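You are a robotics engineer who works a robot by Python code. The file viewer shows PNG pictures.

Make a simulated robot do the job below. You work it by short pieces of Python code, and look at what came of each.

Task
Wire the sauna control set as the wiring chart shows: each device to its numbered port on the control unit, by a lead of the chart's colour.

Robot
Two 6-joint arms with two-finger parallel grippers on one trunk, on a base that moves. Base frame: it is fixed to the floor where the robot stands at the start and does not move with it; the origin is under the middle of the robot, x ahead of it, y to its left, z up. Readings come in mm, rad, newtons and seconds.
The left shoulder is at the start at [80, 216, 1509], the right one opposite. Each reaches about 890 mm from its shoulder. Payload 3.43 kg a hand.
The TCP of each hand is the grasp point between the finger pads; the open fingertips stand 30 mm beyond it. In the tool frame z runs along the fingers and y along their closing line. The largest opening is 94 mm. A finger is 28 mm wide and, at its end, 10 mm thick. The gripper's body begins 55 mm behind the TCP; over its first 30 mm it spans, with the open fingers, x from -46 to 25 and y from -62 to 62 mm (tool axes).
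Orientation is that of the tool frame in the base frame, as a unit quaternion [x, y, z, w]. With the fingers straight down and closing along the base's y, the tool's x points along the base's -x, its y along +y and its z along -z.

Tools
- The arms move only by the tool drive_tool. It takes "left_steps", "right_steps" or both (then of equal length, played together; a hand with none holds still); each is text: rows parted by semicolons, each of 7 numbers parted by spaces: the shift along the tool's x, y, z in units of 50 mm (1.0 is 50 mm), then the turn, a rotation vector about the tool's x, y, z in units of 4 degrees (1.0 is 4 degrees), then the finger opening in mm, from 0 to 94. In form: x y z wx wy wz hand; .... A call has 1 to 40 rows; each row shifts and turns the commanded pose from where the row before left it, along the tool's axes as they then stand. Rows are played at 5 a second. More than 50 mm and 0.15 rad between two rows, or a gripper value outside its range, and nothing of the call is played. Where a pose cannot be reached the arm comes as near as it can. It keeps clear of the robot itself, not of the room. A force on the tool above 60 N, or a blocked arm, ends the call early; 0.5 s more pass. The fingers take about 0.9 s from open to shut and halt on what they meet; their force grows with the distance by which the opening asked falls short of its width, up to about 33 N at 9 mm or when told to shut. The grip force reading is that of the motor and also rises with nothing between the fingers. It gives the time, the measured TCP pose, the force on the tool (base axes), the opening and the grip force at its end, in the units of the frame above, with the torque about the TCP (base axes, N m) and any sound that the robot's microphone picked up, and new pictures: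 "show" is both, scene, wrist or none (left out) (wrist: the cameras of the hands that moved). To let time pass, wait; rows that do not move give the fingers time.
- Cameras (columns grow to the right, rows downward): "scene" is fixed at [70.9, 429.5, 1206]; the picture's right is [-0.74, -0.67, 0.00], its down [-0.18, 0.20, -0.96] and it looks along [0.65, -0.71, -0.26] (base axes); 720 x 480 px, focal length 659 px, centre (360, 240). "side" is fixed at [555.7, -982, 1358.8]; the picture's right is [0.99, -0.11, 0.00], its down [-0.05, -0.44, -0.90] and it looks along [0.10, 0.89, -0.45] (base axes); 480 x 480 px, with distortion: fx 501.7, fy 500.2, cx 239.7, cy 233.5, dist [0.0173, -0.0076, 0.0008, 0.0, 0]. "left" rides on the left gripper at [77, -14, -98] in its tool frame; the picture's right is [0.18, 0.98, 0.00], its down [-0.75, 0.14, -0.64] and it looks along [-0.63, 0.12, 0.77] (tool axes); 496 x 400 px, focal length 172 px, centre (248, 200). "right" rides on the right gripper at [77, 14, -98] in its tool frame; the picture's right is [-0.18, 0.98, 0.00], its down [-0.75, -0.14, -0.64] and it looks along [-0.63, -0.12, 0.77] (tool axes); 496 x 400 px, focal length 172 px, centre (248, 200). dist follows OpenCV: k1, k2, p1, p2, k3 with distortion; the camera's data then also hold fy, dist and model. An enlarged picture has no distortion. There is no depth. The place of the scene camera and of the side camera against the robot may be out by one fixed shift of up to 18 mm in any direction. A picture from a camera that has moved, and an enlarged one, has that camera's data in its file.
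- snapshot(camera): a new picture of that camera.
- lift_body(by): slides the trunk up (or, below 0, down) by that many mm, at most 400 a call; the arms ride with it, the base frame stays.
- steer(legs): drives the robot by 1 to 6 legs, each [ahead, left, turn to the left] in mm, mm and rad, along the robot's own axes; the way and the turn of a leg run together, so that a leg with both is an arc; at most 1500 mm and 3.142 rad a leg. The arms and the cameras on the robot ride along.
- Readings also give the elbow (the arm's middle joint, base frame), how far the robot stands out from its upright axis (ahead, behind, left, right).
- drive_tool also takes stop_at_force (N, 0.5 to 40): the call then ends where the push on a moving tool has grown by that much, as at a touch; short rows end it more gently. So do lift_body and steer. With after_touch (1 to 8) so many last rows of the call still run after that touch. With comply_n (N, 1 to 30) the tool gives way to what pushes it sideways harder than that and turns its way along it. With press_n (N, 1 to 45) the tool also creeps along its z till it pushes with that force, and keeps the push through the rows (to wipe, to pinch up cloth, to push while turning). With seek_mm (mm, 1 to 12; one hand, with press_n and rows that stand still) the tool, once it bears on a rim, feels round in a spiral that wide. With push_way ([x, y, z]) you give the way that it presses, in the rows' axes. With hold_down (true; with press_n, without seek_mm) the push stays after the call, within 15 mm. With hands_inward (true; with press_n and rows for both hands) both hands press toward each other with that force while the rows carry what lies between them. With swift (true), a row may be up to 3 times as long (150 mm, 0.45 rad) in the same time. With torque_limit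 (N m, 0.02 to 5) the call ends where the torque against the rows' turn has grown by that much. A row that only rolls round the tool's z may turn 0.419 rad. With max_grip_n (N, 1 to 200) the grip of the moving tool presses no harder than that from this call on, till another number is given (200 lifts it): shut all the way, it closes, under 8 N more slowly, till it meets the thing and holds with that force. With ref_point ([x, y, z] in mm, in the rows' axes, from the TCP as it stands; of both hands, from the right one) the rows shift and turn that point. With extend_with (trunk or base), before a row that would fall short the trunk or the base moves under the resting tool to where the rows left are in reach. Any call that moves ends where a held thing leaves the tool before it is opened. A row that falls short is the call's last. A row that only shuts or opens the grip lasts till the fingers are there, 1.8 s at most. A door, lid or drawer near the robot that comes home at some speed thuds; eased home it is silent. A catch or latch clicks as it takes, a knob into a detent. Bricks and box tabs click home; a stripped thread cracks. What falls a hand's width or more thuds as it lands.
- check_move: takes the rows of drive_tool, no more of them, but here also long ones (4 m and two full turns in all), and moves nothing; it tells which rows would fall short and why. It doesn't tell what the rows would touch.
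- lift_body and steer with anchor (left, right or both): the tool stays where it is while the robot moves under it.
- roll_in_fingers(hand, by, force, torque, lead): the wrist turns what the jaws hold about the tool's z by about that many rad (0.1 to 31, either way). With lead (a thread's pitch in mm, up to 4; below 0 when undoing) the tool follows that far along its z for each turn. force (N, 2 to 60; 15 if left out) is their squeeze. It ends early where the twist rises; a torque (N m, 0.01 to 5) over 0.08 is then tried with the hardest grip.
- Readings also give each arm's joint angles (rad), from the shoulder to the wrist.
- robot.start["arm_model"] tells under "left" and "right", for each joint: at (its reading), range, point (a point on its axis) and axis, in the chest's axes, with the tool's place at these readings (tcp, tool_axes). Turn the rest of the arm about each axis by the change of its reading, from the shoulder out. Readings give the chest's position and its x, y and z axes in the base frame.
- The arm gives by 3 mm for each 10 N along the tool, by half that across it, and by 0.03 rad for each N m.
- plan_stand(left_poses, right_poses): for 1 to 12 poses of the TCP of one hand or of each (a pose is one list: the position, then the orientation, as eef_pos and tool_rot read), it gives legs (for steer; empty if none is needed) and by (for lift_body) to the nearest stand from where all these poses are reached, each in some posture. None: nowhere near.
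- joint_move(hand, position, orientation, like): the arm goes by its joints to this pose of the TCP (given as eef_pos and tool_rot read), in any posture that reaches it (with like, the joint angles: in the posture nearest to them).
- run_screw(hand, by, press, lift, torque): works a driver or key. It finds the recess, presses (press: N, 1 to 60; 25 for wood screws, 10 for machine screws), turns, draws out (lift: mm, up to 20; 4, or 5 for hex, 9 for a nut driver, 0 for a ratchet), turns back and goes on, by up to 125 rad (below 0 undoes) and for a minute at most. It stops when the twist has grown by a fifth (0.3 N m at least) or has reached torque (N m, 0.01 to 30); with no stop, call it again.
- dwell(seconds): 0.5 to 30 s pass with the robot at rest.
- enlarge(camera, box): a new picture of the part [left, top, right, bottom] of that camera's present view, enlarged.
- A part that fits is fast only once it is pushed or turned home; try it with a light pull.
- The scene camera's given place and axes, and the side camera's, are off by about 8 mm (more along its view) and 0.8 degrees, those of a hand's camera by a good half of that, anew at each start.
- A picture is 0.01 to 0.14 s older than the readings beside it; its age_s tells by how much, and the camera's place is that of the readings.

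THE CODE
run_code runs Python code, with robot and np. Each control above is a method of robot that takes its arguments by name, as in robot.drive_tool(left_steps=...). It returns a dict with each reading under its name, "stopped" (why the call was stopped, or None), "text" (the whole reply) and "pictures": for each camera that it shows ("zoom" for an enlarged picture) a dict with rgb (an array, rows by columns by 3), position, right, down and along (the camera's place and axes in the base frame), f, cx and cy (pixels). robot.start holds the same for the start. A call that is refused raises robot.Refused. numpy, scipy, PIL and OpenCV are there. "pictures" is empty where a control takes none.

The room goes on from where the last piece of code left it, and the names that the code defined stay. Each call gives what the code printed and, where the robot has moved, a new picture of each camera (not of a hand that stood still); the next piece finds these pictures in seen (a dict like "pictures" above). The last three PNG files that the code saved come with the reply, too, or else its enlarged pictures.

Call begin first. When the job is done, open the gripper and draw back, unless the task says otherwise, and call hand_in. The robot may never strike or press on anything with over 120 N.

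Request:
begin()

```text
The code runs in /workdir/runs/start0.
clock: 0.0
left_eef_pos: [636.0, 46.1, 1161.1]
left_tool_rot: [0.0, 1.0, -0.001, 0.0]
left_wrist_force: [0.7, 0.3, -0.4]
left_wrist_torque: [-0.02, -0.01, -0.02]
left_width: 94.0
left_gripper_force: 0.0
left_joint angles: [-0.297, 0.757, 0.0, 1.23, 0.0, -1.988, 0.297]
left_elbow: [345.4, 137.8, 1273.9]
right_eef_pos: [447.2, -455.9, 999.2]
right_tool_rot: [0.0, 1.0, 0.0, 0.0]
right_wrist_force: [-0.4, -0.7, -0.2]
right_wrist_torque: [0.03, 0.01, 0.0]
right_width: 94.1
right_gripper_force: 0.0
right_joint angles: [0.578, 0.237, 0.0, 1.576, 0.0, -1.812, -0.578]
right_elbow: [184.2, -281.6, 1166.0]
trunk travel left (down, up): [-840.0, 0.0]
robot x, y, heading: [-2.1, -1.0, 0.001]
stands out: [685.0, 334.0, 306.0, 517.0]
chest position: [0.2, 0.4, 1508.6]
chest axes: [[1.0, 0.0, -0.0003], [0.0, 1.0, 0.0001], [0.0003, -0.0001, 1.0]]
at 0 s; pictures: scene, right, left, side
```

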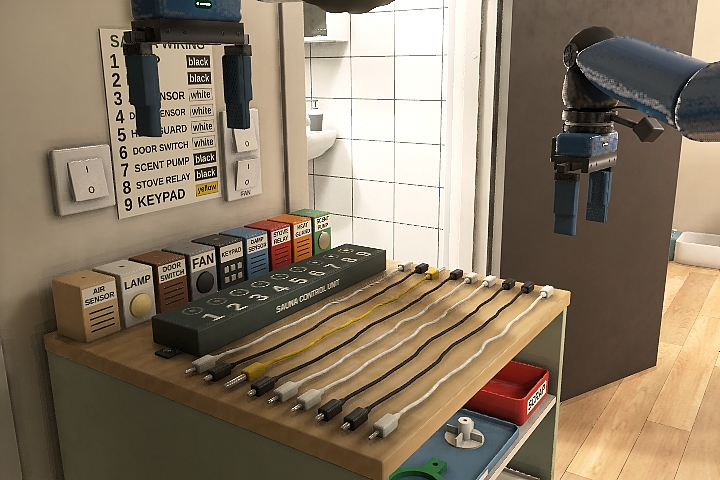

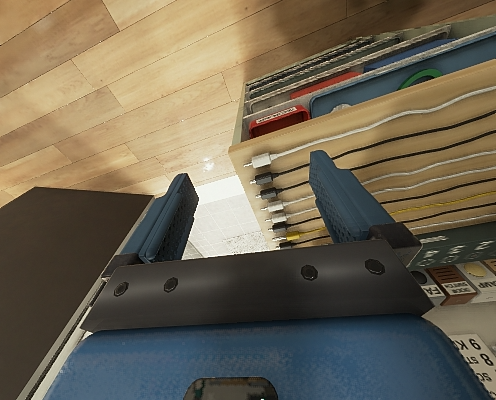

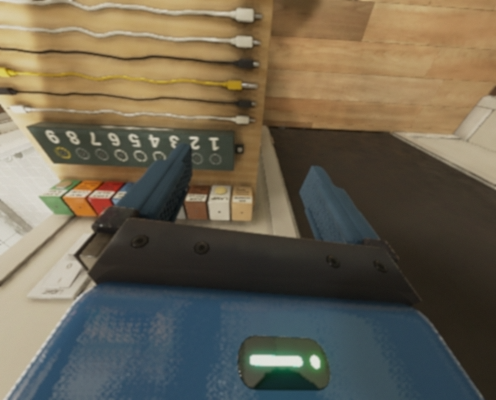

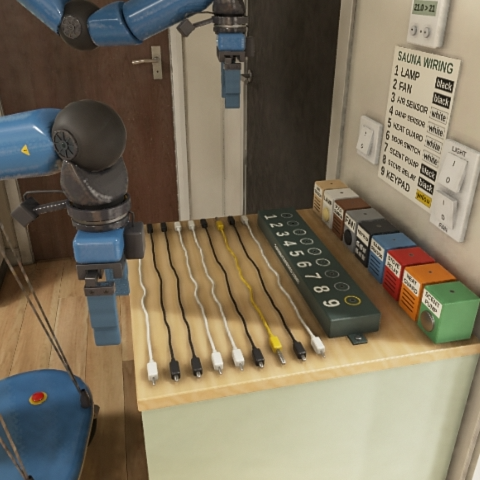

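```python
from PIL import Image
import json
print(robot.start.keys())
print(json.dumps(robot.start["arm_model"],default=lambda o:o.tolist() if hasattr(o,'tolist') else str(o)))
def save(r,name,key=None):
    p=r['pictures']; k=key or list(p.keys())[0]
    Image.fromarray(p[k]['rgb']).save(name); return p[k]
a=save(robot.enlarge(camera='side',box=[360,30,480,250]),'a.png')
b=save(robot.enlarge(camera='scene',box=[40,190,400,400]),'b.png')
c=save(robot.enlarge(camera='side',box=[240,160,480,400]),'c.png')
print({k:v for k,v in a.items() if k!='rgb'},a['rgb'].shape)
```

```text
dict_keys(['stopped', 'text', 'clock', 'left_eef_pos', 'left_tool_rot', 'left_wrist_force', 'left_wrist_torque', 'left_width', 'left_gripper_force', 'left_joint angles', 'left_elbow', 'right_eef_pos', 'right_tool_rot', 'right_wrist_force', 'right_wrist_torque', 'right_width', 'right_gripper_force', 'right_joint angles', 'right_elbow', 'trunk travel left (down, up)', 'robot x, y, heading', 'stands out', 'chest position', 'chest axes', 'pictures', 'arm_model'])
{"left": {"at": [-0.29653, 0.75817, 0.0, 1.23063, 0.00017, -1.98863, 0.29688], "range": [[-1.8675, 1.8675], [-1.15192, 2.16421], [0.0, 0.0], [0.03491, 2.56563], [-2.86234, 2.86234], [-2.00713, 2.00713], [-3.00197, 3.00197]], "point": [[79.6, 215.8, 102.1], [79.6, 215.8, 0.2], [151.1, 193.9, -78.7], [343.7, 135.1, -237.5], [446.9, 103.6, -230.0], [635.6, 45.9, -142.3], [635.6, 45.9, -212.3]], "axis": [[-0.0003, 0.0001, 1.0], [-0.2921, -0.9564, 0.0], [0.0, 0.0, 0.0], [-0.2921, -0.9564, 0.0], [-0.874, 0.267, -0.4061], [-0.2922, -0.9564, 0.0002], [-0.0003, 0.0003, 1.0]], "slides": [false, false, false, false, false, false, false], "tcp": [635.7, 45.9, -347.3], "tool_axes": [[-1.0, -0.0003, -0.0003], [-0.0003, 1.0, -0.0003], [0.0003, -0.0003, -1.0]]},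 "right": {"at": [0.57823, 0.23684, 0.0, 1.57533, 0.0, -1.81218, -0.57823], "range": [[-1.8675, 1.8675], [-1.15192, 2.16421], [0.0, 0.0], [0.03491, 2.56563], [-2.86234, 2.86234], [-2.00713, 2.00713], [-3.00197, 3.00197]], "point": [[79.6, -215.5, 102.1], [79.6, -215.5, 0.2], [101.0, -229.4, -105.4], [181.0, -281.7, -343.4], [271.1, -340.4, -355.0], [446.7, -455.0, -303.3], [446.7, -455.0, -373.3]], "axis": [[0.0003, -0.0001, -1.0], [-0.5465, -0.8374, -0.0001], [0.0, 0.0, 0.0], [-0.5465, -0.8374, -0.0001], [0.8131, -0.5307, 0.2394], [-0.5466, -0.8374, 0.0], [0.0003, -0.0002, -1.0]], "slides": [false, false, false, false, false, false, false], "tcp": [446.7, -455.1, -508.3], "tool_axes": [[-1.0, 0.0, -0.0003], [0.0, 1.0, -0.0002], [0.0003, -0.0002, -1.0]]}}
{'position': array([ 555.7, -982. , 1358.8]), 'right': array([ 0.9943, -0.1066,  0.    ]), 'down': array([-0.0475, -0.4427, -0.8954]), 'along': array([ 0.0955,  0.8903, -0.4452]), 'f': 1093.8, 'cx': -60.0, 'cy': 443.9, 'age_s': 0.016} (480, 480, 3)
at 0 s; pictures: a.png, b.png, c.png
```

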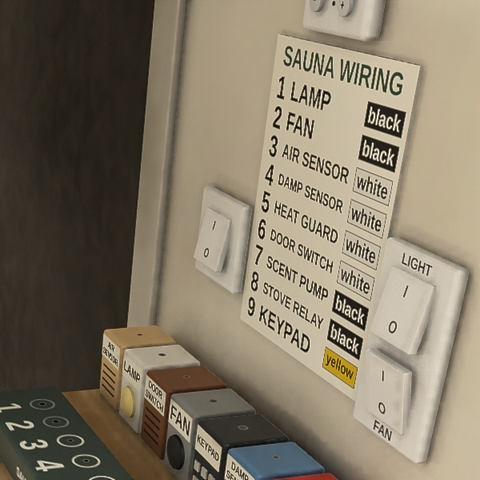

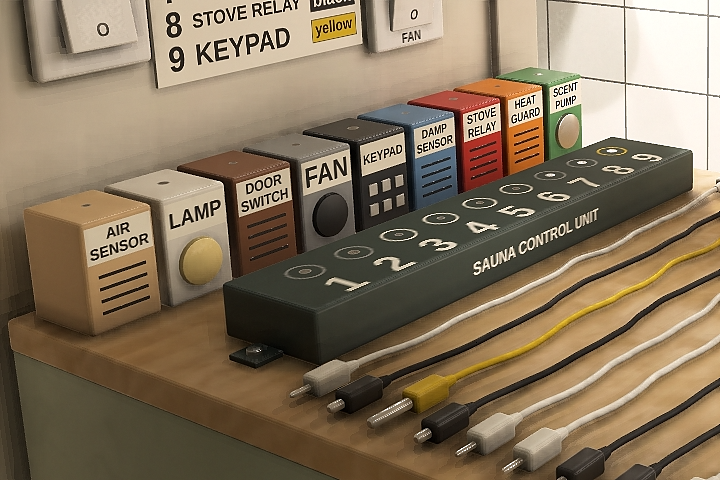

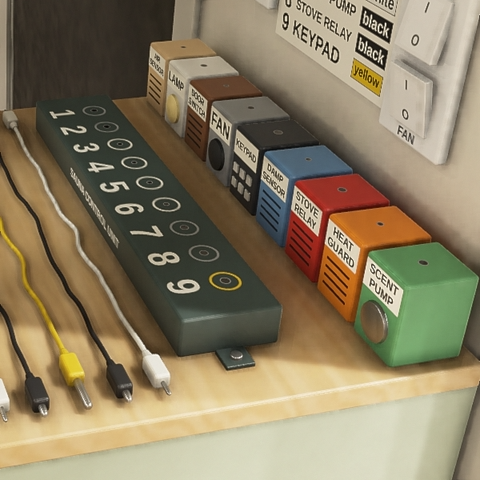

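```python
a=save(robot.enlarge(camera='scene',box=[170,330,410,460]),'a.png')
b=save(robot.enlarge(camera='side',box=[135,310,335,410]),'b.png')
c=save(robot.enlarge(camera='scene',box=[380,230,580,330]),'c.png')
```

```text
at 0 s; pictures: a.png, b.png, c.png
```

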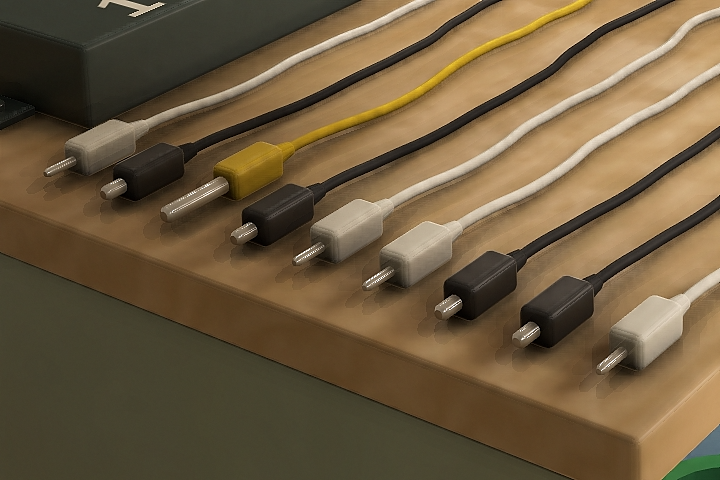

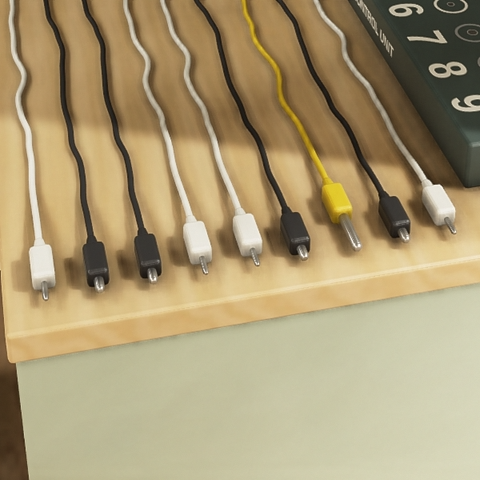

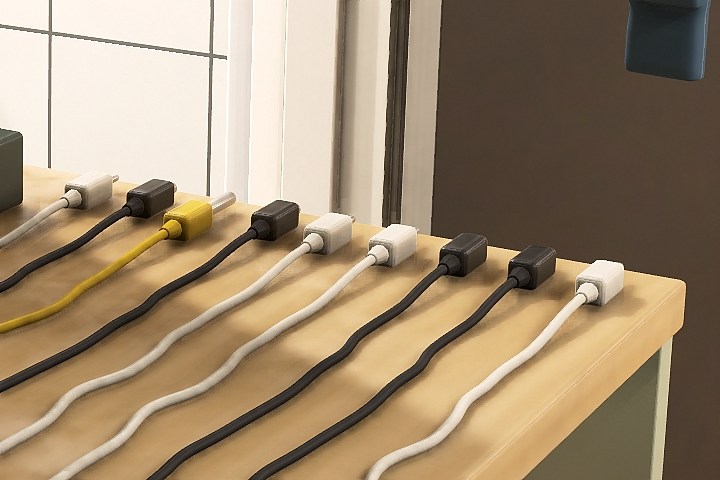

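```python
import time, cv2
from scipy.spatial.transform import Rotation as Rot
from scipy.optimize import least_squares
np.set_printoptions(precision=2,suppress=True,linewidth=160)
for k,p in robot.start['pictures'].items(): print(k,{a:v for a,v in p.items() if a!='rgb'})
def grid(p,name,step=50,scale=1):
    im=p['rgb'].copy()
    if scale!=1: im=cv2.resize(im,None,fx=scale,fy=scale,interpolation=cv2.INTER_CUBIC)
    Image.fromarray(im).save(name)
A1=save(robot.enlarge(camera='scene',box=[50,230,230,350]),'a.png')
A2=save(robot.enlarge(camera='scene',box=[210,190,390,310]),'b.png')
A3=save(robot.enlarge(camera='side',box=[255,170,395,310]),'c.png')
for p in (A1,A2,A3): print({a:v for a,v in p.items() if a!='rgb'})
```

```text
scene {'position': array([  70.9,  429.5, 1206. ]), 'right': array([-0.74, -0.67,  0.  ]), 'down': array([-0.18,  0.2 , -0.96]), 'along': array([ 0.65, -0.71, -0.26]), 'f': 659.4, 'cx': 360.0, 'cy': 240.0, 'age_s': 0.017}
right {'position': array([ 369.5, -441.1, 1096.9]), 'right': array([ 0.18,  0.98, -0.  ]), 'down': array([ 0.75, -0.14,  0.64]), 'along': array([ 0.63, -0.12, -0.77]), 'f': 171.5, 'cx': 248.0, 'cy': 200.0, 'age_s': 0.044}
left {'position': array([ 559.5,   30.2, 1258. ]), 'right': array([-0.18,  0.98, -0.  ]), 'down': array([0.75, 0.14, 0.64]), 'along': array([ 0.63,  0.12, -0.77]), 'f': 171.5, 'cx': 248.0, 'cy': 200.0, 'age_s': 0.018}
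side {'position': array([ 555.7, -982. , 1358.8]), 'right': array([ 0.99, -0.11,  0.  ]), 'down': array([-0.05, -0.44, -0.9 ]), 'along': array([ 0.1 ,  0.89, -0.45]), 'f': 501.7, 'cx': 239.7, 'cy': 233.5, 'fy': 500.2, 'dist': array([ 0.02, -0.01,  0.  ,  0.  ,  0.  ]), 'model': 'radial', 'age_s': 0.016}
{'position': array([  70.9,  429.5, 1206. ]), 'right': array([-0.74, -0.67,  0.  ]), 'down': array([-0.18,  0.2 , -0.96]), 'along': array([ 0.65, -0.71, -0.26]), 'f': 2637.6, 'cx': 1240.0, 'cy': 40.0, 'age_s': 0.017}
{'position': array([  70.9,  429.5, 1206. ]), 'right': array([-0.74, -0.67,  0.  ]), 'down': array([-0.18,  0.2 , -0.96]), 'along': array([ 0.65, -0.71, -0.26]), 'f': 2637.6, 'cx': 600.0, 'cy': 200.0, 'age_s': 0.017}
{'position': array([ 555.7, -982. , 1358.8]), 'right': array([ 0.99, -0.11,  0.  ]), 'down': array([-0.05, -0.44, -0.9 ]), 'along': array([ 0.1 ,  0.89, -0.45]), 'f': 1715.0, 'cx': -51.1, 'cy': 217.7, 'age_s': 0.016}
at 0 s; pictures: a.png, b.png, c.png
```

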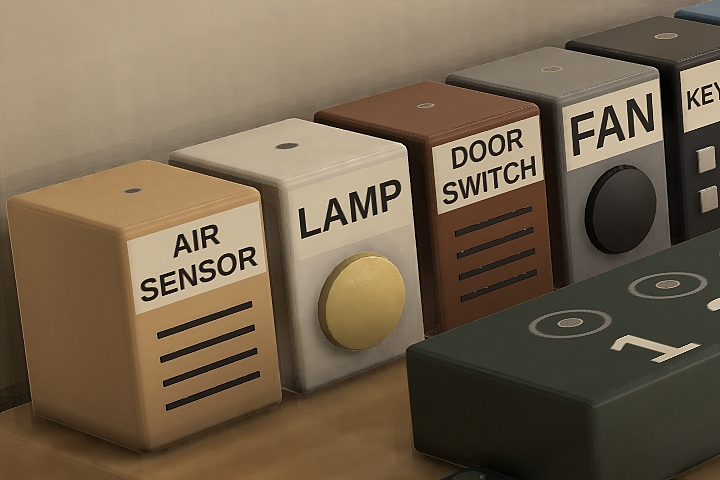

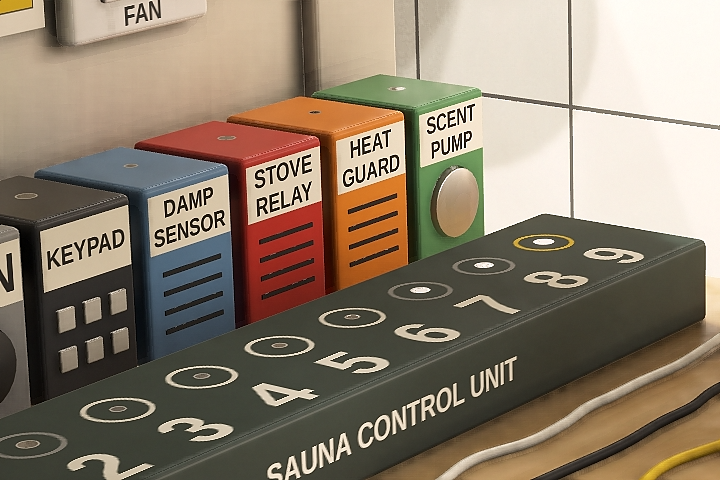

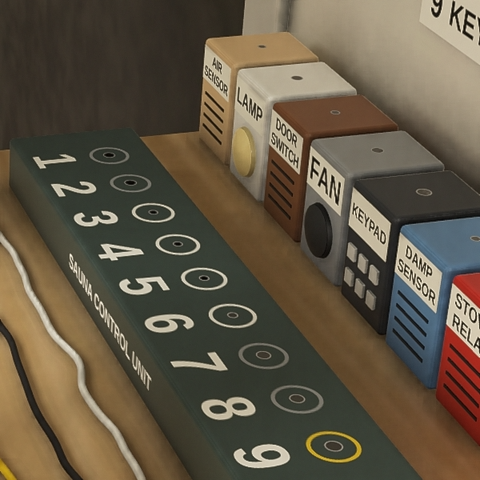

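```python
np.set_printoptions(precision=3,suppress=True,linewidth=160)
A4=save(robot.enlarge(camera='side',box=[340,200,480,340]),'a.png')
B1=save(robot.enlarge(camera='side',box=[140,180,280,260]),'b.png')
B2=save(robot.enlarge(camera='side',box=[135,310,335,410]),'c.png')
B3=robot.enlarge(camera='scene',box=[170,330,410,460])['pictures']['zoom']
B4=robot.enlarge(camera='scene',box=[380,230,580,330])['pictures']['zoom']
def ray(p,uv):
    d=np.array(p['along'])+np.array(p['right'])*(uv[0]-p['cx'])/p['f']+np.array(p['down'])*(uv[1]-p['cy'])/p['f']
    return np.array(p['position'],float),d/np.linalg.norm(d)
def proj(p,X):
    d=np.array(X,float)-p['position']
    return np.array([p['cx']+p['f']*(d@p['right'])/(d@p['along']),p['cy']+p['f']*(d@p['down'])/(d@p['along'])])
def tri(*obs):
    A=np.zeros((3,3));b=np.zeros(3);rs=[ray(p,uv) for p,uv in obs]
    for o,d in rs:
        M=np.eye(3)-np.outer(d,d);A+=M;b+=M@o
    X=np.linalg.solve(A,b)
    return X,[round(float(np.linalg.norm(np.cross(X-o,d))),2) for o,d in rs]
def onz(p,uv,z):
    o,d=ray(p,uv);return o+d*(z-o[2])/d[2]
ps_scene={1:(A1,(570,323)),2:(A1,(667.5,284.5)),3:(A2,(117.5,409)),4:(A2,(202,376)),5:(A2,(280,345)),6:(A2,(352,317)),7:(A2,(420.5,290)),8:(A2,(484,265)),9:(A2,(543.5,241.5))}
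ps_side={1:(109,155),2:(130.5,182.5),3:(153,212),4:(177.5,244),5:(204,278),6:(232.5,315),7:(263.5,355),8:(297,398.5),9:(333.5,446)}
for k in ps_scene: print(k,*tri(ps_scene[k],(A3,ps_side[k])))
ds_scene={'air':(A1,(132.5,190)),'lamp':(A1,(286.5,146)),'door':(A1,(425.5,105.5)),'fan':(A1,(551.5,69)),'key':(A1,(666,36))}
ds_side={'air':(262,46.5),'lamp':(297,77.5),'door':(335.5,112.5),'fan':(377.5,150),'key':(424,191.5)}
for k in ds_scene: print(k,*tri(ds_scene[k],(A3,ds_side[k])))
print(B3['f'],B3['cx'],B3['cy'])
```

```text
1 [758.927  -7.066 903.534] [7.26, 7.26]
2 [764.336 -48.472 903.503] [7.17, 7.17]
3 [769.535 -89.629 903.434] [6.98, 6.98]
4 [ 774.82  -131.174  903.289] [6.85, 6.85]
5 [ 780.221 -172.47   903.285] [6.72, 6.72]
6 [ 785.701 -213.411  902.934] [6.56, 6.56]
7 [ 791.095 -254.826  902.847] [6.43, 6.43]
8 [ 796.547 -295.931  902.616] [6.24, 6.24]
9 [ 802.04  -337.002  902.347] [5.99, 5.99]
air [878.29   73.272 941.466] [7.15, 7.15]
lamp [885.533  16.175 941.355] [7.25, 7.25]
door [892.988 -41.22  941.051] [6.95, 6.95]
fan [900.201 -98.302 941.004] [6.9, 6.9]
key [ 907.523 -155.267  940.85 ] [6.86, 6.86]
1978.2 570.0 -225.0
at 0 s; pictures: a.png, b.png, c.png
```

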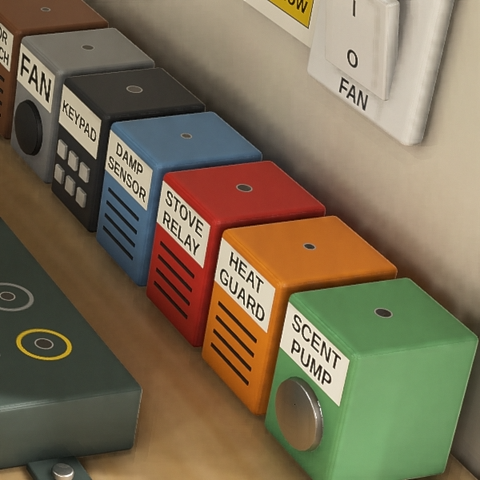

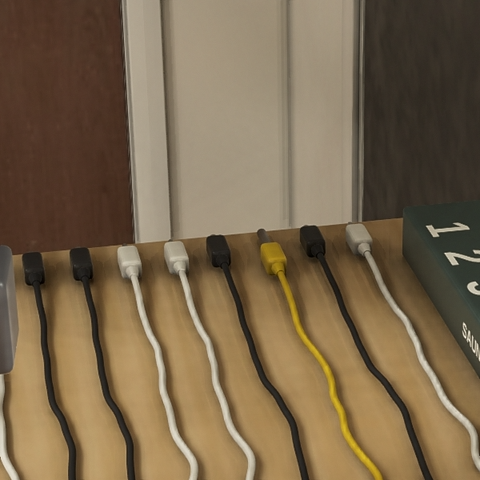

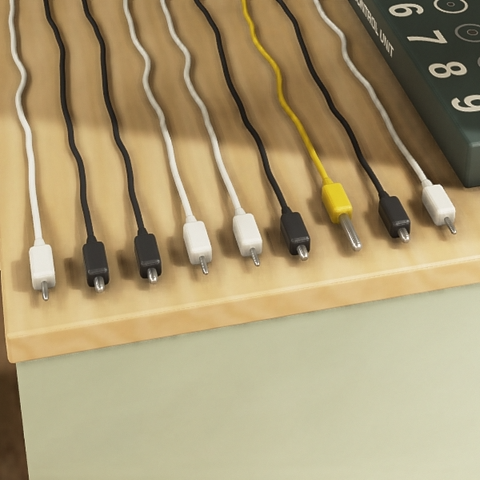

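```python
ds_scene.update({'damp':(A2,(131,165)),'stove':(A2,(227,137.5)),'heat':(A2,(314.5,112)),'scent':(A2,(397,88.5))})
ds_side2={'fan':(88,47),'key':(134,89),'damp':(186,135.5),'stove':(244.5,187.5),'heat':(309.5,246),'scent':(383,312.5)}
for k in ds_side2: print(k,*tri(ds_scene[k],(A4,ds_side2[k])))
# plug bodies centre, left ends
Ls=[(100,148),(149,172),(249,170),(278,215),(348,231),(418,253),(480,286),(557,312),(647,332)]
Ld=[(358,238),(313,240),(273,258),(218,249),(177,256),(129,260),(81,263),(33,267)]
for a,b in zip(Ls,Ld): print('L',*tri((B3,a),(B1,b)))
Rs=[(89,190),(151,198),(188,219),(275,220),(328,233),(393,245),(463,254),(532,267),(600,282)]
Rd=[(437,203),(394,216),(336,202),(295,232),(247,236),(197,242),(148,255),(95,264),(42,266)]
for a,b in zip(Rs,Rd): print('R',*tri((B4,a),(B2,b)))
print(onz(B3,Ls[-1],875))
```

```text
fan [900.312 -98.347 941.02 ] [6.95, 6.95]
key [ 907.408 -155.253  940.761] [6.73, 6.73]
damp [ 914.846 -212.508  940.716] [6.53, 6.53]
stove [ 922.525 -269.598  940.38 ] [6.49, 6.49]
heat [ 930.171 -326.249  939.993] [6.22, 6.22]
scent [ 937.456 -383.444  939.655] [6.09, 6.09]
L [671.602  40.741 875.353] [8.07, 8.07]
L [641.423  40.502 875.455] [8.28, 8.28]
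L [613.306  15.884 876.024] [7.83, 7.83]
L [578.124  31.833 876.538] [8.27, 8.27]
L [550.961  23.547 876.8  ] [8.54, 8.54]
L [520.092  19.561 877.787] [8.4, 8.4]
L [489.449  20.732 877.155] [8.14, 8.14]
L [458.94   17.079 877.878] [8.28, 8.28]
R [ 729.693 -403.77   873.796] [5.8, 5.8]
R [ 700.506 -412.81   873.803] [5.75, 5.75]
R [ 667.445 -396.459  874.63 ] [5.49, 5.49]
R [ 637.982 -421.209  874.505] [5.68, 5.68]
R [ 609.394 -420.814  874.395] [5.08, 5.08]
R [ 578.84  -423.774  875.083] [5.43, 5.43]
R [ 549.534 -431.954  875.384] [5.32, 5.32]
R [ 518.908 -435.743  875.361] [4.99, 4.99]
R [ 488.157 -434.953  876.191] [5.26, 5.26]
[421.905   6.084 875.   ]
at 0 s; pictures: none, as the robot has not moved
```

```python
AM=robot.start['arm_model']
IDX=[0,1,3,4,5,6]
def fk(hand,q,pts=False):
    m=AM[hand];R=np.eye(3);t=np.zeros(3);P=[]
    for i in IDX:
        ax=np.array(m['axis'][i]);ax=ax/np.linalg.norm(ax);p=np.array(m['point'][i])
        P.append(R@p+t)
        Ri=Rot.from_rotvec(ax*(q[i]-m['at'][i])).as_matrix()
        t=t+R@(p-Ri@p);R=R@Ri
    T=R@np.array(m['tcp'])+t;Rt=R@np.array(m['tool_axes']).T
    return (T,Rt,P) if pts else (T,Rt)
def ik(hand,p,R,q0,lim=True):
    m=AM[hand];rg=np.array(m['range'])[IDX]
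    def f(x):
        q=np.zeros(7);q[IDX]=x;T,Rt=fk(hand,q)
        return np.r_[T-p,200*Rot.from_matrix(Rt@R.T).as_rotvec()]
    x0=np.clip(np.array(q0)[IDX],rg[:,0]+1e-3,rg[:,1]-1e-3)
    s=least_squares(f,x0,bounds=(rg[:,0],rg[:,1]),max_nfev=60)
    q=np.zeros(7);q[IDX]=s.x
    return q,np.linalg.norm(s.fun),np.min(np.minimum(s.x-rg[:,0],rg[:,1]-s.x))
print(fk('left',AM['left']['at']))
G1=save(robot.enlarge(camera='scene',box=[500,60,720,240]),'a.png')
G2=save(robot.enlarge(camera='side',box=[0,120,230,350]),'b.png')
G3=save(robot.enlarge(camera='scene',box=[100,0,310,140]),'c.png')
```

```text
(array([ 635.7,   45.9, -347.3]), array([[-1., -0.,  0.],
       [-0.,  1., -0.],
       [-0., -0., -1.]]))
at 0 s; pictures: a.png, b.png, c.png
```

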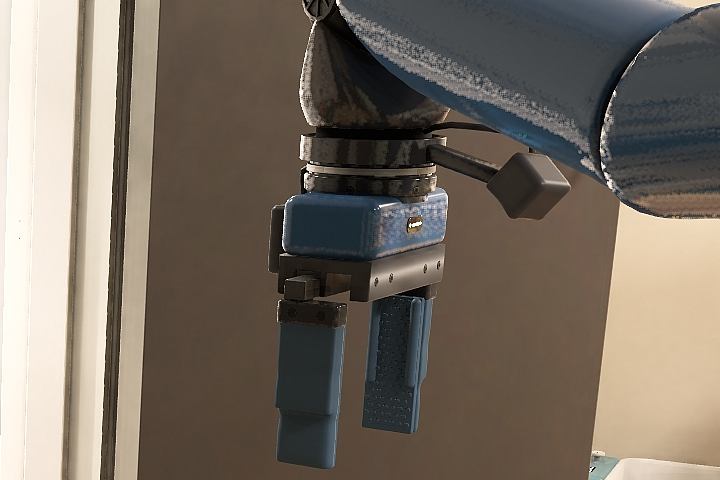

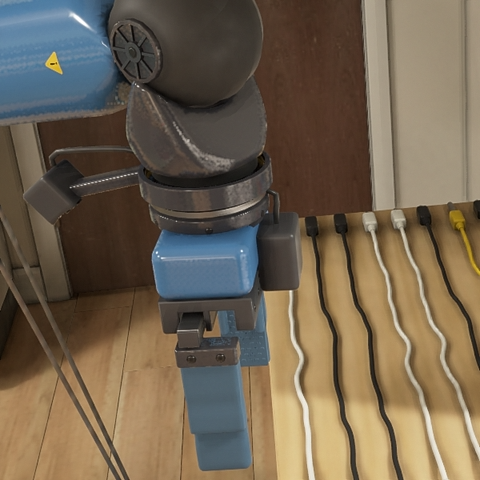

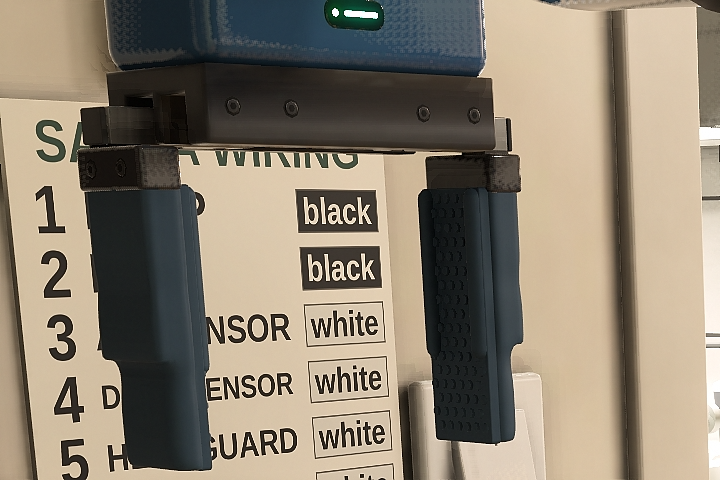

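```python
th=np.radians(7.4);U=np.array([np.cos(th),np.sin(th),0]);V=np.array([-np.sin(th),np.cos(th),0]);Z=np.array([0,0,1.])
def toolR(p,h,a,s):
    # p pin dir, h plug's 'up' side (toward the hand), a lean, s=+1 camera on the h side
    z=np.sin(a)*p-np.cos(a)*h; x=s*(np.cos(a)*p+np.sin(a)*h)
    return np.column_stack([x,np.cross(z,x),z])
rng=np.random.default_rng(0)
def best_ik(hand,p,R,n=6):
    out=[]
    sg=1 if hand=='left' else -1
    for q0 in [[0,.5,0,1.2,0,-1.3,0],[0,.5,0,1.2,1,-1.3,1.5],[0,.5,0,1.2,-1,-1.3,-1.5],[0,.5,0,1.2,1,-1.3,-1.5],[0,.5,0,1.2,-1,-1.3,1.5],[0,.5,0,1.2,0,-1.3,2.8],[0,.5,0,1.2,0,-1.3,-2.8]]:
        q,e,m=ik(hand,p,R,q0)
        if e<1 and not any(np.abs(q-o[0]).max()<.01 for o in out): out.append((q,m))
    return out
a=np.radians(45)
def test(base,hz,s):
    c=np.array([base[0],base[1],hz]);Rb=Rot.from_euler('z',base[2]).as_matrix()
    for hand,name,X,p,h in [('left','pL0',[459,17,876],V,Z),('left','pL8',[671,41,876],V,Z),('right','pR0',[488,-435,876],-V,Z),('right','pR8',[730,-404,876],-V,Z),
        ('left','air',[878,73,960],-Z,-U),('left','key',[907,-155,960],-Z,-U),('left','p1',[759,-7,920],-Z,-U),('left','p6',[786,-213,920],-Z,-U),('right','scent',[937,-383,960],-Z,-U),('right','p2',[764,-48,920],-Z,-U),('right','p9',[802,-337,920],-Z,-U)]:
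        R=toolR(p,h,a,s);T=np.array(X)-R@[-7*s,0,27]
        print(hand,name,[(np.round(q[IDX],2).tolist(),round(m,2)) for q,m in best_ik(hand,Rb.T@(T-c),Rb.T@R)])
for s in (1,-1):
    print('s',s);test((60,-260,th),1400,s)
```

```text
s 1
left pL0 [([-0.41, 0.07, 1.63, -0.77, -1.95, -1.37], np.float64(0.06)), ([-0.41, 0.07, 1.63, 2.37, 1.95, 1.77], np.float64(0.06))]
left pL8 [([-0.27, 0.92, 0.22, -0.76, -1.44, -1.08], np.float64(0.18)), ([-0.27, 0.92, 0.22, 2.38, 1.44, 2.06], np.float64(0.18))]
right pR0 [([-0.43, -0.01, 1.72, -0.77, -1.97, -1.36], np.float64(0.04)), ([-0.43, -0.01, 1.72, 2.37, 1.97, 1.78], np.float64(0.04))]
right pR8 [([-0.25, 0.92, 0.22, -0.76, -1.44, -1.09], np.float64(0.18)), ([-0.25, 0.92, 0.23, 2.38, 1.44, 2.04], np.float64(0.19))]
left air [([0.01, 0.83, 0.66, 0.02, -0.7, -0.02], np.float64(0.62))]
left key []
left p1 [([-0.11, 0.35, 1.35, -0.1, -0.93, 0.14], np.float64(1.08))]
left p6 [([-0.5, 0.57, 1.0, -0.45, -0.9, 0.66], np.float64(0.97))]
right scent [([0.03, 0.83, 0.66, 0.04, -0.7, -0.05], np.float64(0.62))]
right p2 [([-0.61, 0.75, 0.69, -0.58, -0.84, 0.87], np.float64(0.65))]
right p9 [([-0.09, 0.35, 1.35, -0.08, -0.93, 0.11], np.float64(1.08))]
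s -1
left pL0 [([-0.41, 0.07, 1.62, -0.77, -1.95, 1.77], np.float64(0.06)), ([-0.41, 0.07, 1.62, 2.37, 1.95, -1.37], np.float64(0.06))]
left pL8 [([-0.27, 0.92, 0.22, -0.76, -1.44, 2.06], np.float64(0.18)), ([-0.27, 0.92, 0.22, 2.38, 1.44, -1.08], np.float64(0.18))]
right pR0 [([-0.43, -0.01, 1.72, -0.77, -1.97, 1.78], np.float64(0.04)), ([-0.43, -0.01, 1.72, 2.37, 1.97, -1.36], np.float64(0.04))]
right pR8 [([-0.25, 0.92, 0.22, -0.76, -1.44, 2.05], np.float64(0.18)), ([-0.25, 0.92, 0.22, 2.38, 1.44, -1.09], np.float64(0.18))]
left air []
left key []
left p1 [([-0.11, 0.35, 1.35, -0.1, -0.93, -3.0], np.float64(0.0))]
left p6 [([-0.5, 0.57, 1.0, -0.45, -0.9, -2.48], np.float64(0.52))]
right scent []
right p2 [([-0.61, 0.75, 0.69, -0.58, -0.84, -2.27], np.float64(0.65))]
right p9 []
at 0 s; pictures: none, as the robot has not moved
```

```python
S0=robot.start['pictures']['scene']
print(onz(S0,(562,400),0),onz(S0,(657,365),0),onz(S0,(385,462),868),onz(S0,(571,291),868),onz(S0,(44,336),868))
for base,hz in [((70,-250,th),1320),((70,-250,th),1270)]:
    print(base,hz);test(base,hz,1)
```

```text
[  983.305 -1682.078     0.   ] [  825.232 -2212.49      0.   ] [391.817  42.713 868.   ] [ 466.015 -481.971  868.   ] [886.169 125.148 868.   ]
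(70, -250, np.float64(0.1291543646475804)) 1320
left pL0 []
left pL8 [([-0.29, 0.69, 0.94, -0.77, -1.81, -1.41], np.float64(0.19)), ([-0.29, 0.69, 0.94, 2.37, 1.82, 1.73], np.float64(0.19))]
right pR0 []
right pR8 [([-0.24, 0.66, 0.99, -0.78, -1.8, -1.45], np.float64(0.21)), ([-0.24, 0.66, 0.99, 2.36, 1.8, 1.69], np.float64(0.21))]
left air [([0.0, 0.76, 1.04, 0.0, -1.01, -0.0], np.float64(0.99))]
left key [([-0.37, 0.96, 0.66, -0.33, -0.89, 0.48], np.float64(0.63))]
left p1 [([-0.14, 0.36, 1.6, -0.1, -1.18, 0.14], np.float64(0.83))]
left p6 [([-0.53, 0.56, 1.28, -0.4, -1.15, 0.56], np.float64(0.85))]
right scent [([0.05, 0.76, 1.04, 0.04, -1.01, -0.05], np.float64(0.99))]
right p2 [([-0.61, 0.65, 1.11, -0.47, -1.12, 0.68], np.float64(0.89))]
right p9 [([-0.07, 0.35, 1.61, -0.06, -1.18, 0.08], np.float64(0.83))]
(70, -250, np.float64(0.1291543646475804)) 1270
left pL0 []
left pL8 [([-0.29, 0.69, 1.09, -0.81, -1.92, -1.52], np.float64(0.08)), ([-0.29, 0.69, 1.09, 2.33, 1.92, 1.62], np.float64(0.08))]
right pR0 []
right pR8 [([-0.24, 0.67, 1.13, -0.81, -1.9, -1.57], np.float64(0.1)), ([-0.24, 0.67, 1.13, 2.33, 1.9, 1.58], np.float64(0.1))]
left air [([0.0, 0.79, 1.14, 0.0, -1.15, -0.0], np.float64(0.86))]
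left key [([-0.37, 0.96, 0.81, -0.3, -1.04, 0.42], np.float64(0.78))]
left p1 [([-0.14, 0.41, 1.69, -0.1, -1.32, 0.12], np.float64(0.69))]
left p6 [([-0.53, 0.59, 1.38, -0.38, -1.28, 0.51], np.float64(0.73))]
right scent [([0.05, 0.79, 1.14, 0.04, -1.14, -0.05], np.float64(0.86))]
right p2 [([-0.61, 0.68, 1.22, -0.44, -1.25, 0.61], np.float64(0.76))]
right p9 [([-0.07, 0.4, 1.7, -0.05, -1.32, 0.07], np.float64(0.69))]
at 0 s; pictures: none, as the robot has not moved
```

```python
ST=dict(robot.start); OPEN={'left':94.,'right':94.}
def upd(r):
    for k,v in r.items():
        if k not in('pictures',): ST[k]=v
    return r
def pose(h): return np.array(ST[h+'_eef_pos'],float),Rot.from_quat(ST[h+'_tool_rot']).as_matrix()
def seg(p0,R0,p1,R1,v=30,w=0.1,n=None,ease=True):
    rv=Rot.from_matrix(R0.T@R1).as_rotvec()
    if n is None: n=nrows(p0,R0,p1,R1,v,w,ease)
    out=[]
    for i in range(1,n+1):
        s=i/n
        if ease and n>2: s=0.5*s+0.5*(0.5-0.5*np.cos(np.pi*s))
        out.append((p0+(p1-p0)*s,R0@Rot.from_rotvec(rv*s).as_matrix()))
    return out
def nrows(p0,R0,p1,R1,v=30,w=0.1,ease=True):
    k=1.3 if ease else 1
    return int(max(1,np.ceil(k*np.linalg.norm(p1-p0)/v),np.ceil(k*Rot.from_matrix(R0.T@R1).magnitude()/w)))
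def torows(p0,R0,path,op):
    rows=[]
    for p,R in path:
        d=R0.T@(p-p0)/50;w=np.degrees(Rot.from_matrix(R0.T@R).as_rotvec())/4
        rows.append(' '.join('%.5f'%x for x in np.r_[d,w])+' %.1f'%op);p0,R0=p,R
    return rows
def brief(r,hs=('left','right')):
    if r.get('stopped'): print('STOPPED:',r['stopped'])
    for l in r['text'].split('\n'):
        if any(k in l.lower() for k in('sound','click','thud','short','heard')): print('  !',l)
    for h in hs: print(h,ST[h+'_eef_pos'],'F',ST[h+'_wrist_force'],'w',ST[h+'_width'],'g',ST[h+'_gripper_force'],'q',ST[h+'_joint angles'])
def go(tg,v=30,w=0.1,quiet=False,**kw):
    # tg: {hand:(p,R)} straight, both hands together
    st={h:pose(h) for h in tg}
    tg={h:(np.array(t[0],float) if t[0] is not None else st[h][0],t[1] if t[1] is not None else st[h][1]) for h,t in tg.items()}
    n=max(nrows(*st[h],*tg[h],v,w) for h in tg)
    rows={h:torows(*st[h],seg(*st[h],*tg[h],n=n),OPEN[h]) for h in tg}
    for i in range(0,n,40):
        r=upd(robot.drive_tool(**{h+'_steps':';'.join(rows[h][i:i+40]) for h in tg},**kw))
        if r['stopped']: break
    if not quiet or r['stopped']:
        brief(r,tuple(tg))
        for h in tg:
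            p,R=pose(h);print('  err',p-tg[h][0],np.degrees(Rot.from_matrix(R@tg[h][1].T).as_rotvec()))
    return r
def chk(h,wps):
    p0,R0=pose(h);path=[];a,b=p0,R0
    for p,R in wps: path+=seg(a,b,np.array(p,float),R,v=120,w=.35,ease=False);a,b=np.array(p,float),R
    return robot.check_move(**{h+'_steps':';'.join(torows(p0,R0,path,OPEN[h]))})['text']
r=go({'right':([470,-380,1150],None)})
print(r['text'])
r=upd(robot.steer(legs=[[45,-250,th]]));print(r['text'])
```

```text
! right hand out of reach, approached as far as the arm can: row 4 (row 4: joint 5 at its end (1 is at the shoulder); short by 13.0 mm and 0.0 rad)
right [455.3, -421.9, 1063.4] F [-0.4, -0.6, 0.3] w 94.1 g 0.0 q [0.501, 0.251, 0.0, 1.763, -0.002, -2.014, -0.503]
  err [-14.7 -41.9 -86.6] [0. 0. 0.]
clock: 1.2
left_eef_pos: [636.3, 46.3, 1160.7]
left_tool_rot: [0.0, 1.0, -0.001, 0.0]
left_wrist_force: [-0.1, 0.1, 0.0]
left_wrist_torque: [0.0, 0.02, -0.02]
left_width: 94.0
left_gripper_force: 0.1
left_joint angles: [-0.297, 0.759, 0.0, 1.227, 0.0, -1.986, 0.297]
left_elbow: [345.4, 137.8, 1273.9]
right_eef_pos: [455.3, -421.9, 1063.4]
right_tool_rot: [0.0, 1.0, 0.0, 0.0]
right_wrist_force: [-0.4, -0.6, 0.3]
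right_wrist_torque: [-0.05, 0.02, -0.02]
right_width: 94.1
right_gripper_force: 0.0
right_joint angles: [0.501, 0.251, 0.0, 1.763, -0.002, -2.014, -0.503]
right_elbow: [190.0, -274.8, 1166.3]
right hand out of reach, approached as far as the arm can: row 4 (row 4: joint 5 at its end (1 is at the shoulder); short by 13.0 mm and 0.0 rad)
right joints allow a turn about the tool's z of: [3.491, -2.443]
trunk travel left (down, up): [-840.0, 0.0]
robot x, y, heading: [-2.1, -1.0, 0.001]
stands out: [686.0, 334.0, 306.0, 484.0]
chest position: [0.3, 0.8, 1508.6]
chest axes: [[1.0, 0.0, -0.0003], [0.0, 1.0, -0.0002], [0.0003, 0.0002, 1.0]]
clock: 3.7
left_eef_pos: [685.8, -120.8, 1159.2]
left_tool_rot: [-0.067, 0.998, 0.001, -0.001]
left_wrist_force: [-0.4, -0.4, -0.2]
left_wrist_torque: [0.04, 0.03, -0.04]
left_width: 94.0
left_gripper_force: 0.1
left_joint angles: [-0.297, 0.757, 0.0, 1.23, 0.0, -1.988, 0.297]
left_elbow: [383.0, -70.1, 1270.8]
right_eef_pos: [570.3, -608.6, 1063.0]
right_tool_rot: [-0.067, 0.998, 0.001, -0.001]
right_wrist_force: [0.0, -0.7, 0.0]
right_wrist_torque: [-0.01, 0.0, 0.0]
right_width: 94.1
right_gripper_force: 0.1
right_joint angles: [0.503, 0.251, 0.0, 1.761, 0.0, -2.012, -0.503]
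right_elbow: [287.6, -498.2, 1168.3]
trunk travel left (down, up): [-840.0, 0.0]
robot x, y, heading: [61.3, -245.2, 0.135]
stands out: [686.0, 362.0, 348.0, 486.0]
chest position: [61.1, -251.0, 1508.8]
chest axes: [[0.9909, 0.1349, -0.0008], [-0.1349, 0.9909, 0.0022], [0.001, -0.002, 1.0]]
at 4 s; pictures: scene, right, left, side
```

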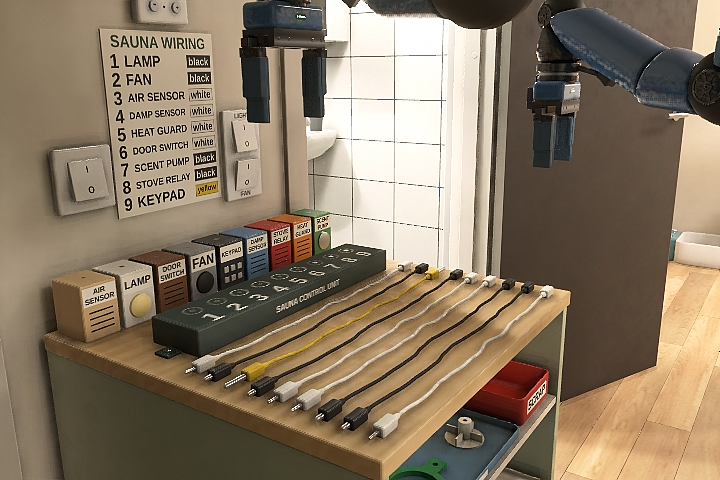

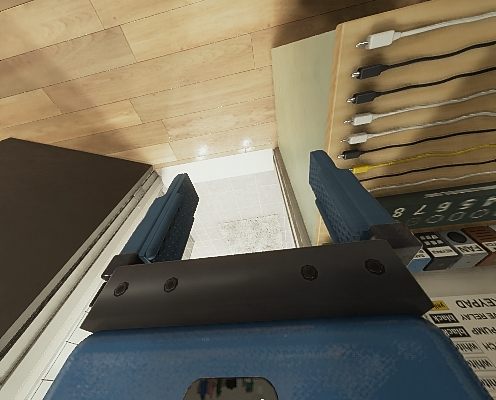

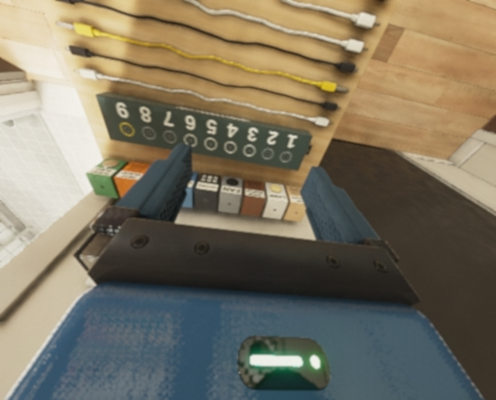

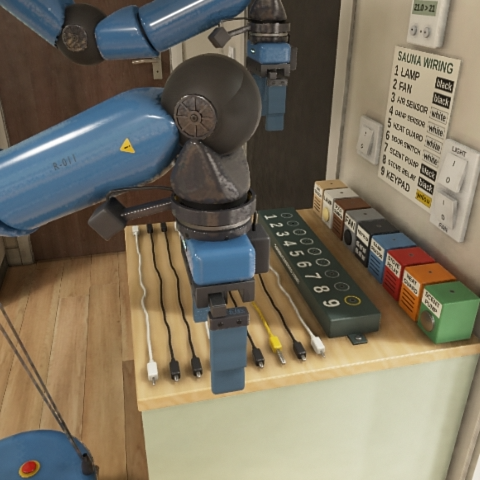

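```python
def insR(tilt=45,az=0):
    # fingers point down and away (+U turned by az), tilt from vertical, camera underneath
    h=-(Rot.from_euler('z',az,degrees=True).as_matrix()@U)
    return toolR(-Z,h,np.radians(90-tilt),1)
def UV(u,v,z): return np.array([780.,-172.,0])+u*U+v*V+z*Z   # bench frame, about port 5
def touv(X): d=np.array(X)-[780,-172,0];return np.array([d@U,d@V,d[2]])
print(chk('left',[(UV(-60,160,1150),insR(25))]));print(chk('right',[(UV(-60,-160,1150),insR(25))]))
r=go({'left':(UV(-60,160,1150),insR(25)),'right':(UV(-60,-160,1150),insR(25))})
r=upd(robot.lift_body(by=-110));brief(r);print(ST['chest position'])
```

```text
every row is in reach
every row is in reach
left [698.0, -18.5, 1150.9] F [0.1, 0.6, -0.2] w 94.0 g 0.0 q [-0.145, 0.503, 0.0, 1.593, -0.058, -1.66, 0.124]
right [738.2, -334.6, 1151.5] F [-0.4, 0.2, 0.0] w 94.1 g 0.1 q [-0.08, 0.492, 0.0, 1.618, -0.035, -1.676, 0.073]
  err [-1.892  2.56   0.9  ] [-0.15  -0.13   0.199]
  err [-2.907  3.795  1.5  ] [0.084 0.11  0.14 ]
left [697.3, -18.4, 1041.8] F [0.0, 0.4, 0.4] w 94.0 g 0.0 q [-0.145, 0.504, 0.0, 1.595, -0.059, -1.662, 0.124]
right [739.2, -335.0, 1042.4] F [-0.2, -0.3, 0.3] w 94.1 g 0.0 q [-0.079, 0.492, 0.0, 1.618, -0.035, -1.676, 0.073]
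[59.9, -249.1, 1396.9]
at 10 s; pictures: scene, right, left, side
```

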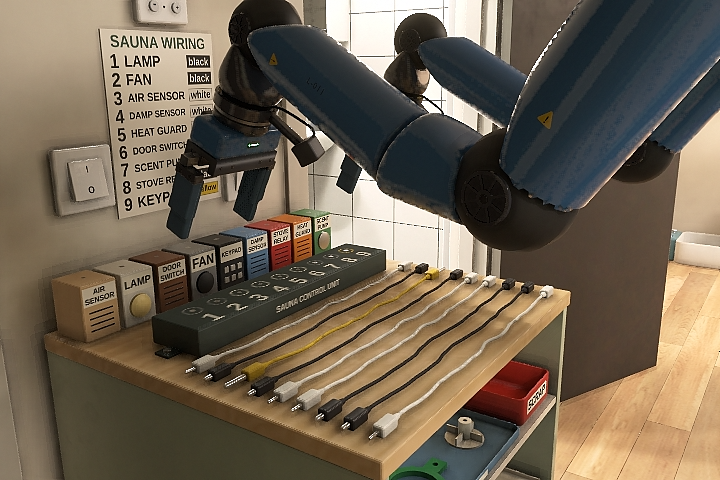

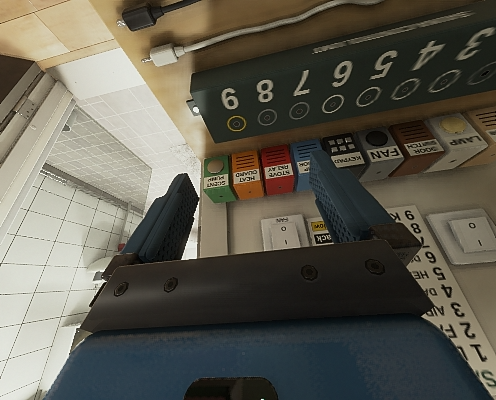

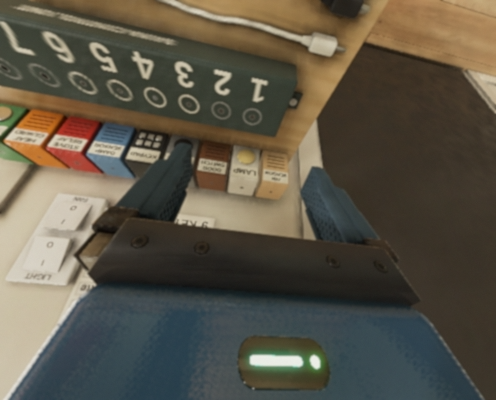

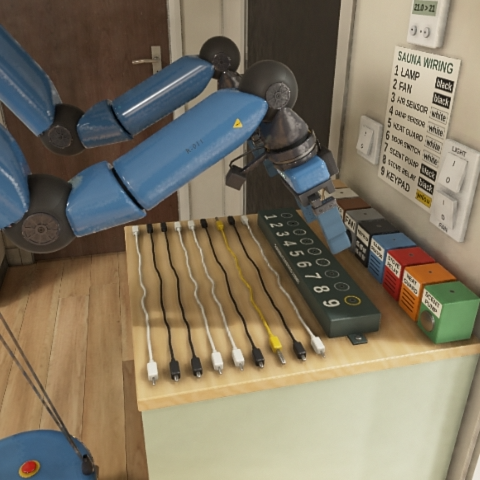

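```python
SIZE={'scene':(720,480),'side':(480,480),'left':(496,400),'right':(496,400)}
CAL={c:np.zeros(6) for c in SIZE}   # shift (cam axes, mm), rotvec (cam axes)
def camRt(p):
    R=np.column_stack([p['right'],p['down'],p['along']]);u,_,vt=np.linalg.svd(R);return u@vt,np.array(p['position'],float)
def fix(p,cam,c=None):
    c=CAL[cam] if c is None else c
    R,t=camRt(p);R2=R@Rot.from_rotvec(c[3:]).as_matrix()
    q=dict(p);q.update(position=t+R@c[:3],right=R2[:,0],down=R2[:,1],along=R2[:,2],cam=cam,raw={k:v for k,v in p.items() if k!='rgb'});return q
def projN(p,X):
    d=np.asarray(X,float)-p['position'];z=d@p['along']
    return np.stack([p['cx']+p['f']*(d@p['right'])/z,p['cy']+p['f']*(d@p['down'])/z],-1)
def snap(cam): return fix(robot.snapshot(camera=cam)['pictures'][cam],cam)
FULL={c:fix(robot.start['pictures'][c],c) for c in('scene','side')}
def zoom(cam,X,half=None,k=6,full=None):
    if full is None: full=fix(FULL[cam]['raw'],cam) if cam in FULL else snap(cam)
    uv=projN(full,X);W,H=SIZE[cam]
    if half is not None:
        d=(np.array(X)-full['position'])@full['along'];k=min(6,H/2/(half*full['f']/d));k=max(k,1)
    w,h=W/k,H/k
    l=float(np.clip(uv[0]-w/2,0,W-w));t=float(np.clip(uv[1]-h/2,0,H-h))
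    box=[int(round(l)),int(round(t)),int(round(l+w)),int(round(t+h))]
    return fix(robot.enlarge(camera=cam,box=box)['pictures']['zoom'],cam)
def rect(p,X,e1,e2,h1,h2,res=0.25):
    a=np.arange(-h1,h1+1e-6,res);b=np.arange(-h2,h2+1e-6,res)
    P=np.asarray(X)[None,None]+a[None,:,None]*e1+b[:,None,None]*e2
    uv=(projN(p,P)-0.5).astype(np.float32)
    return cv2.remap(p['rgb'],uv[...,0],uv[...,1],cv2.INTER_LINEAR)
PORT={k:tri(ps_scene[k],(A3,ps_side[k]))[0] for k in ps_scene}
DEV={k:tri(ds_scene[k],(A3,ds_side[k]))[0] for k in ds_side};DEV.update({k:tri(ds_scene[k],(A4,ds_side2[k]))[0] for k in ds_side2})
rows=[]
for cam,ks in (('left',[1,2,3,4,5]),('right',[5,6,7,8,9]),('scene',[1,2,3,4,5]),('side',[1,2,3,4,5])):
    f=snap(cam) if cam in('left','right') else None
    rows.append(np.hstack([rect(zoom(cam,PORT[k],full=f),PORT[k],-V,-U,30,30) for k in ks]))
Image.fromarray(np.vstack(rows)).save('a.png')
```

```text
at 10 s; pictures: a.png
```

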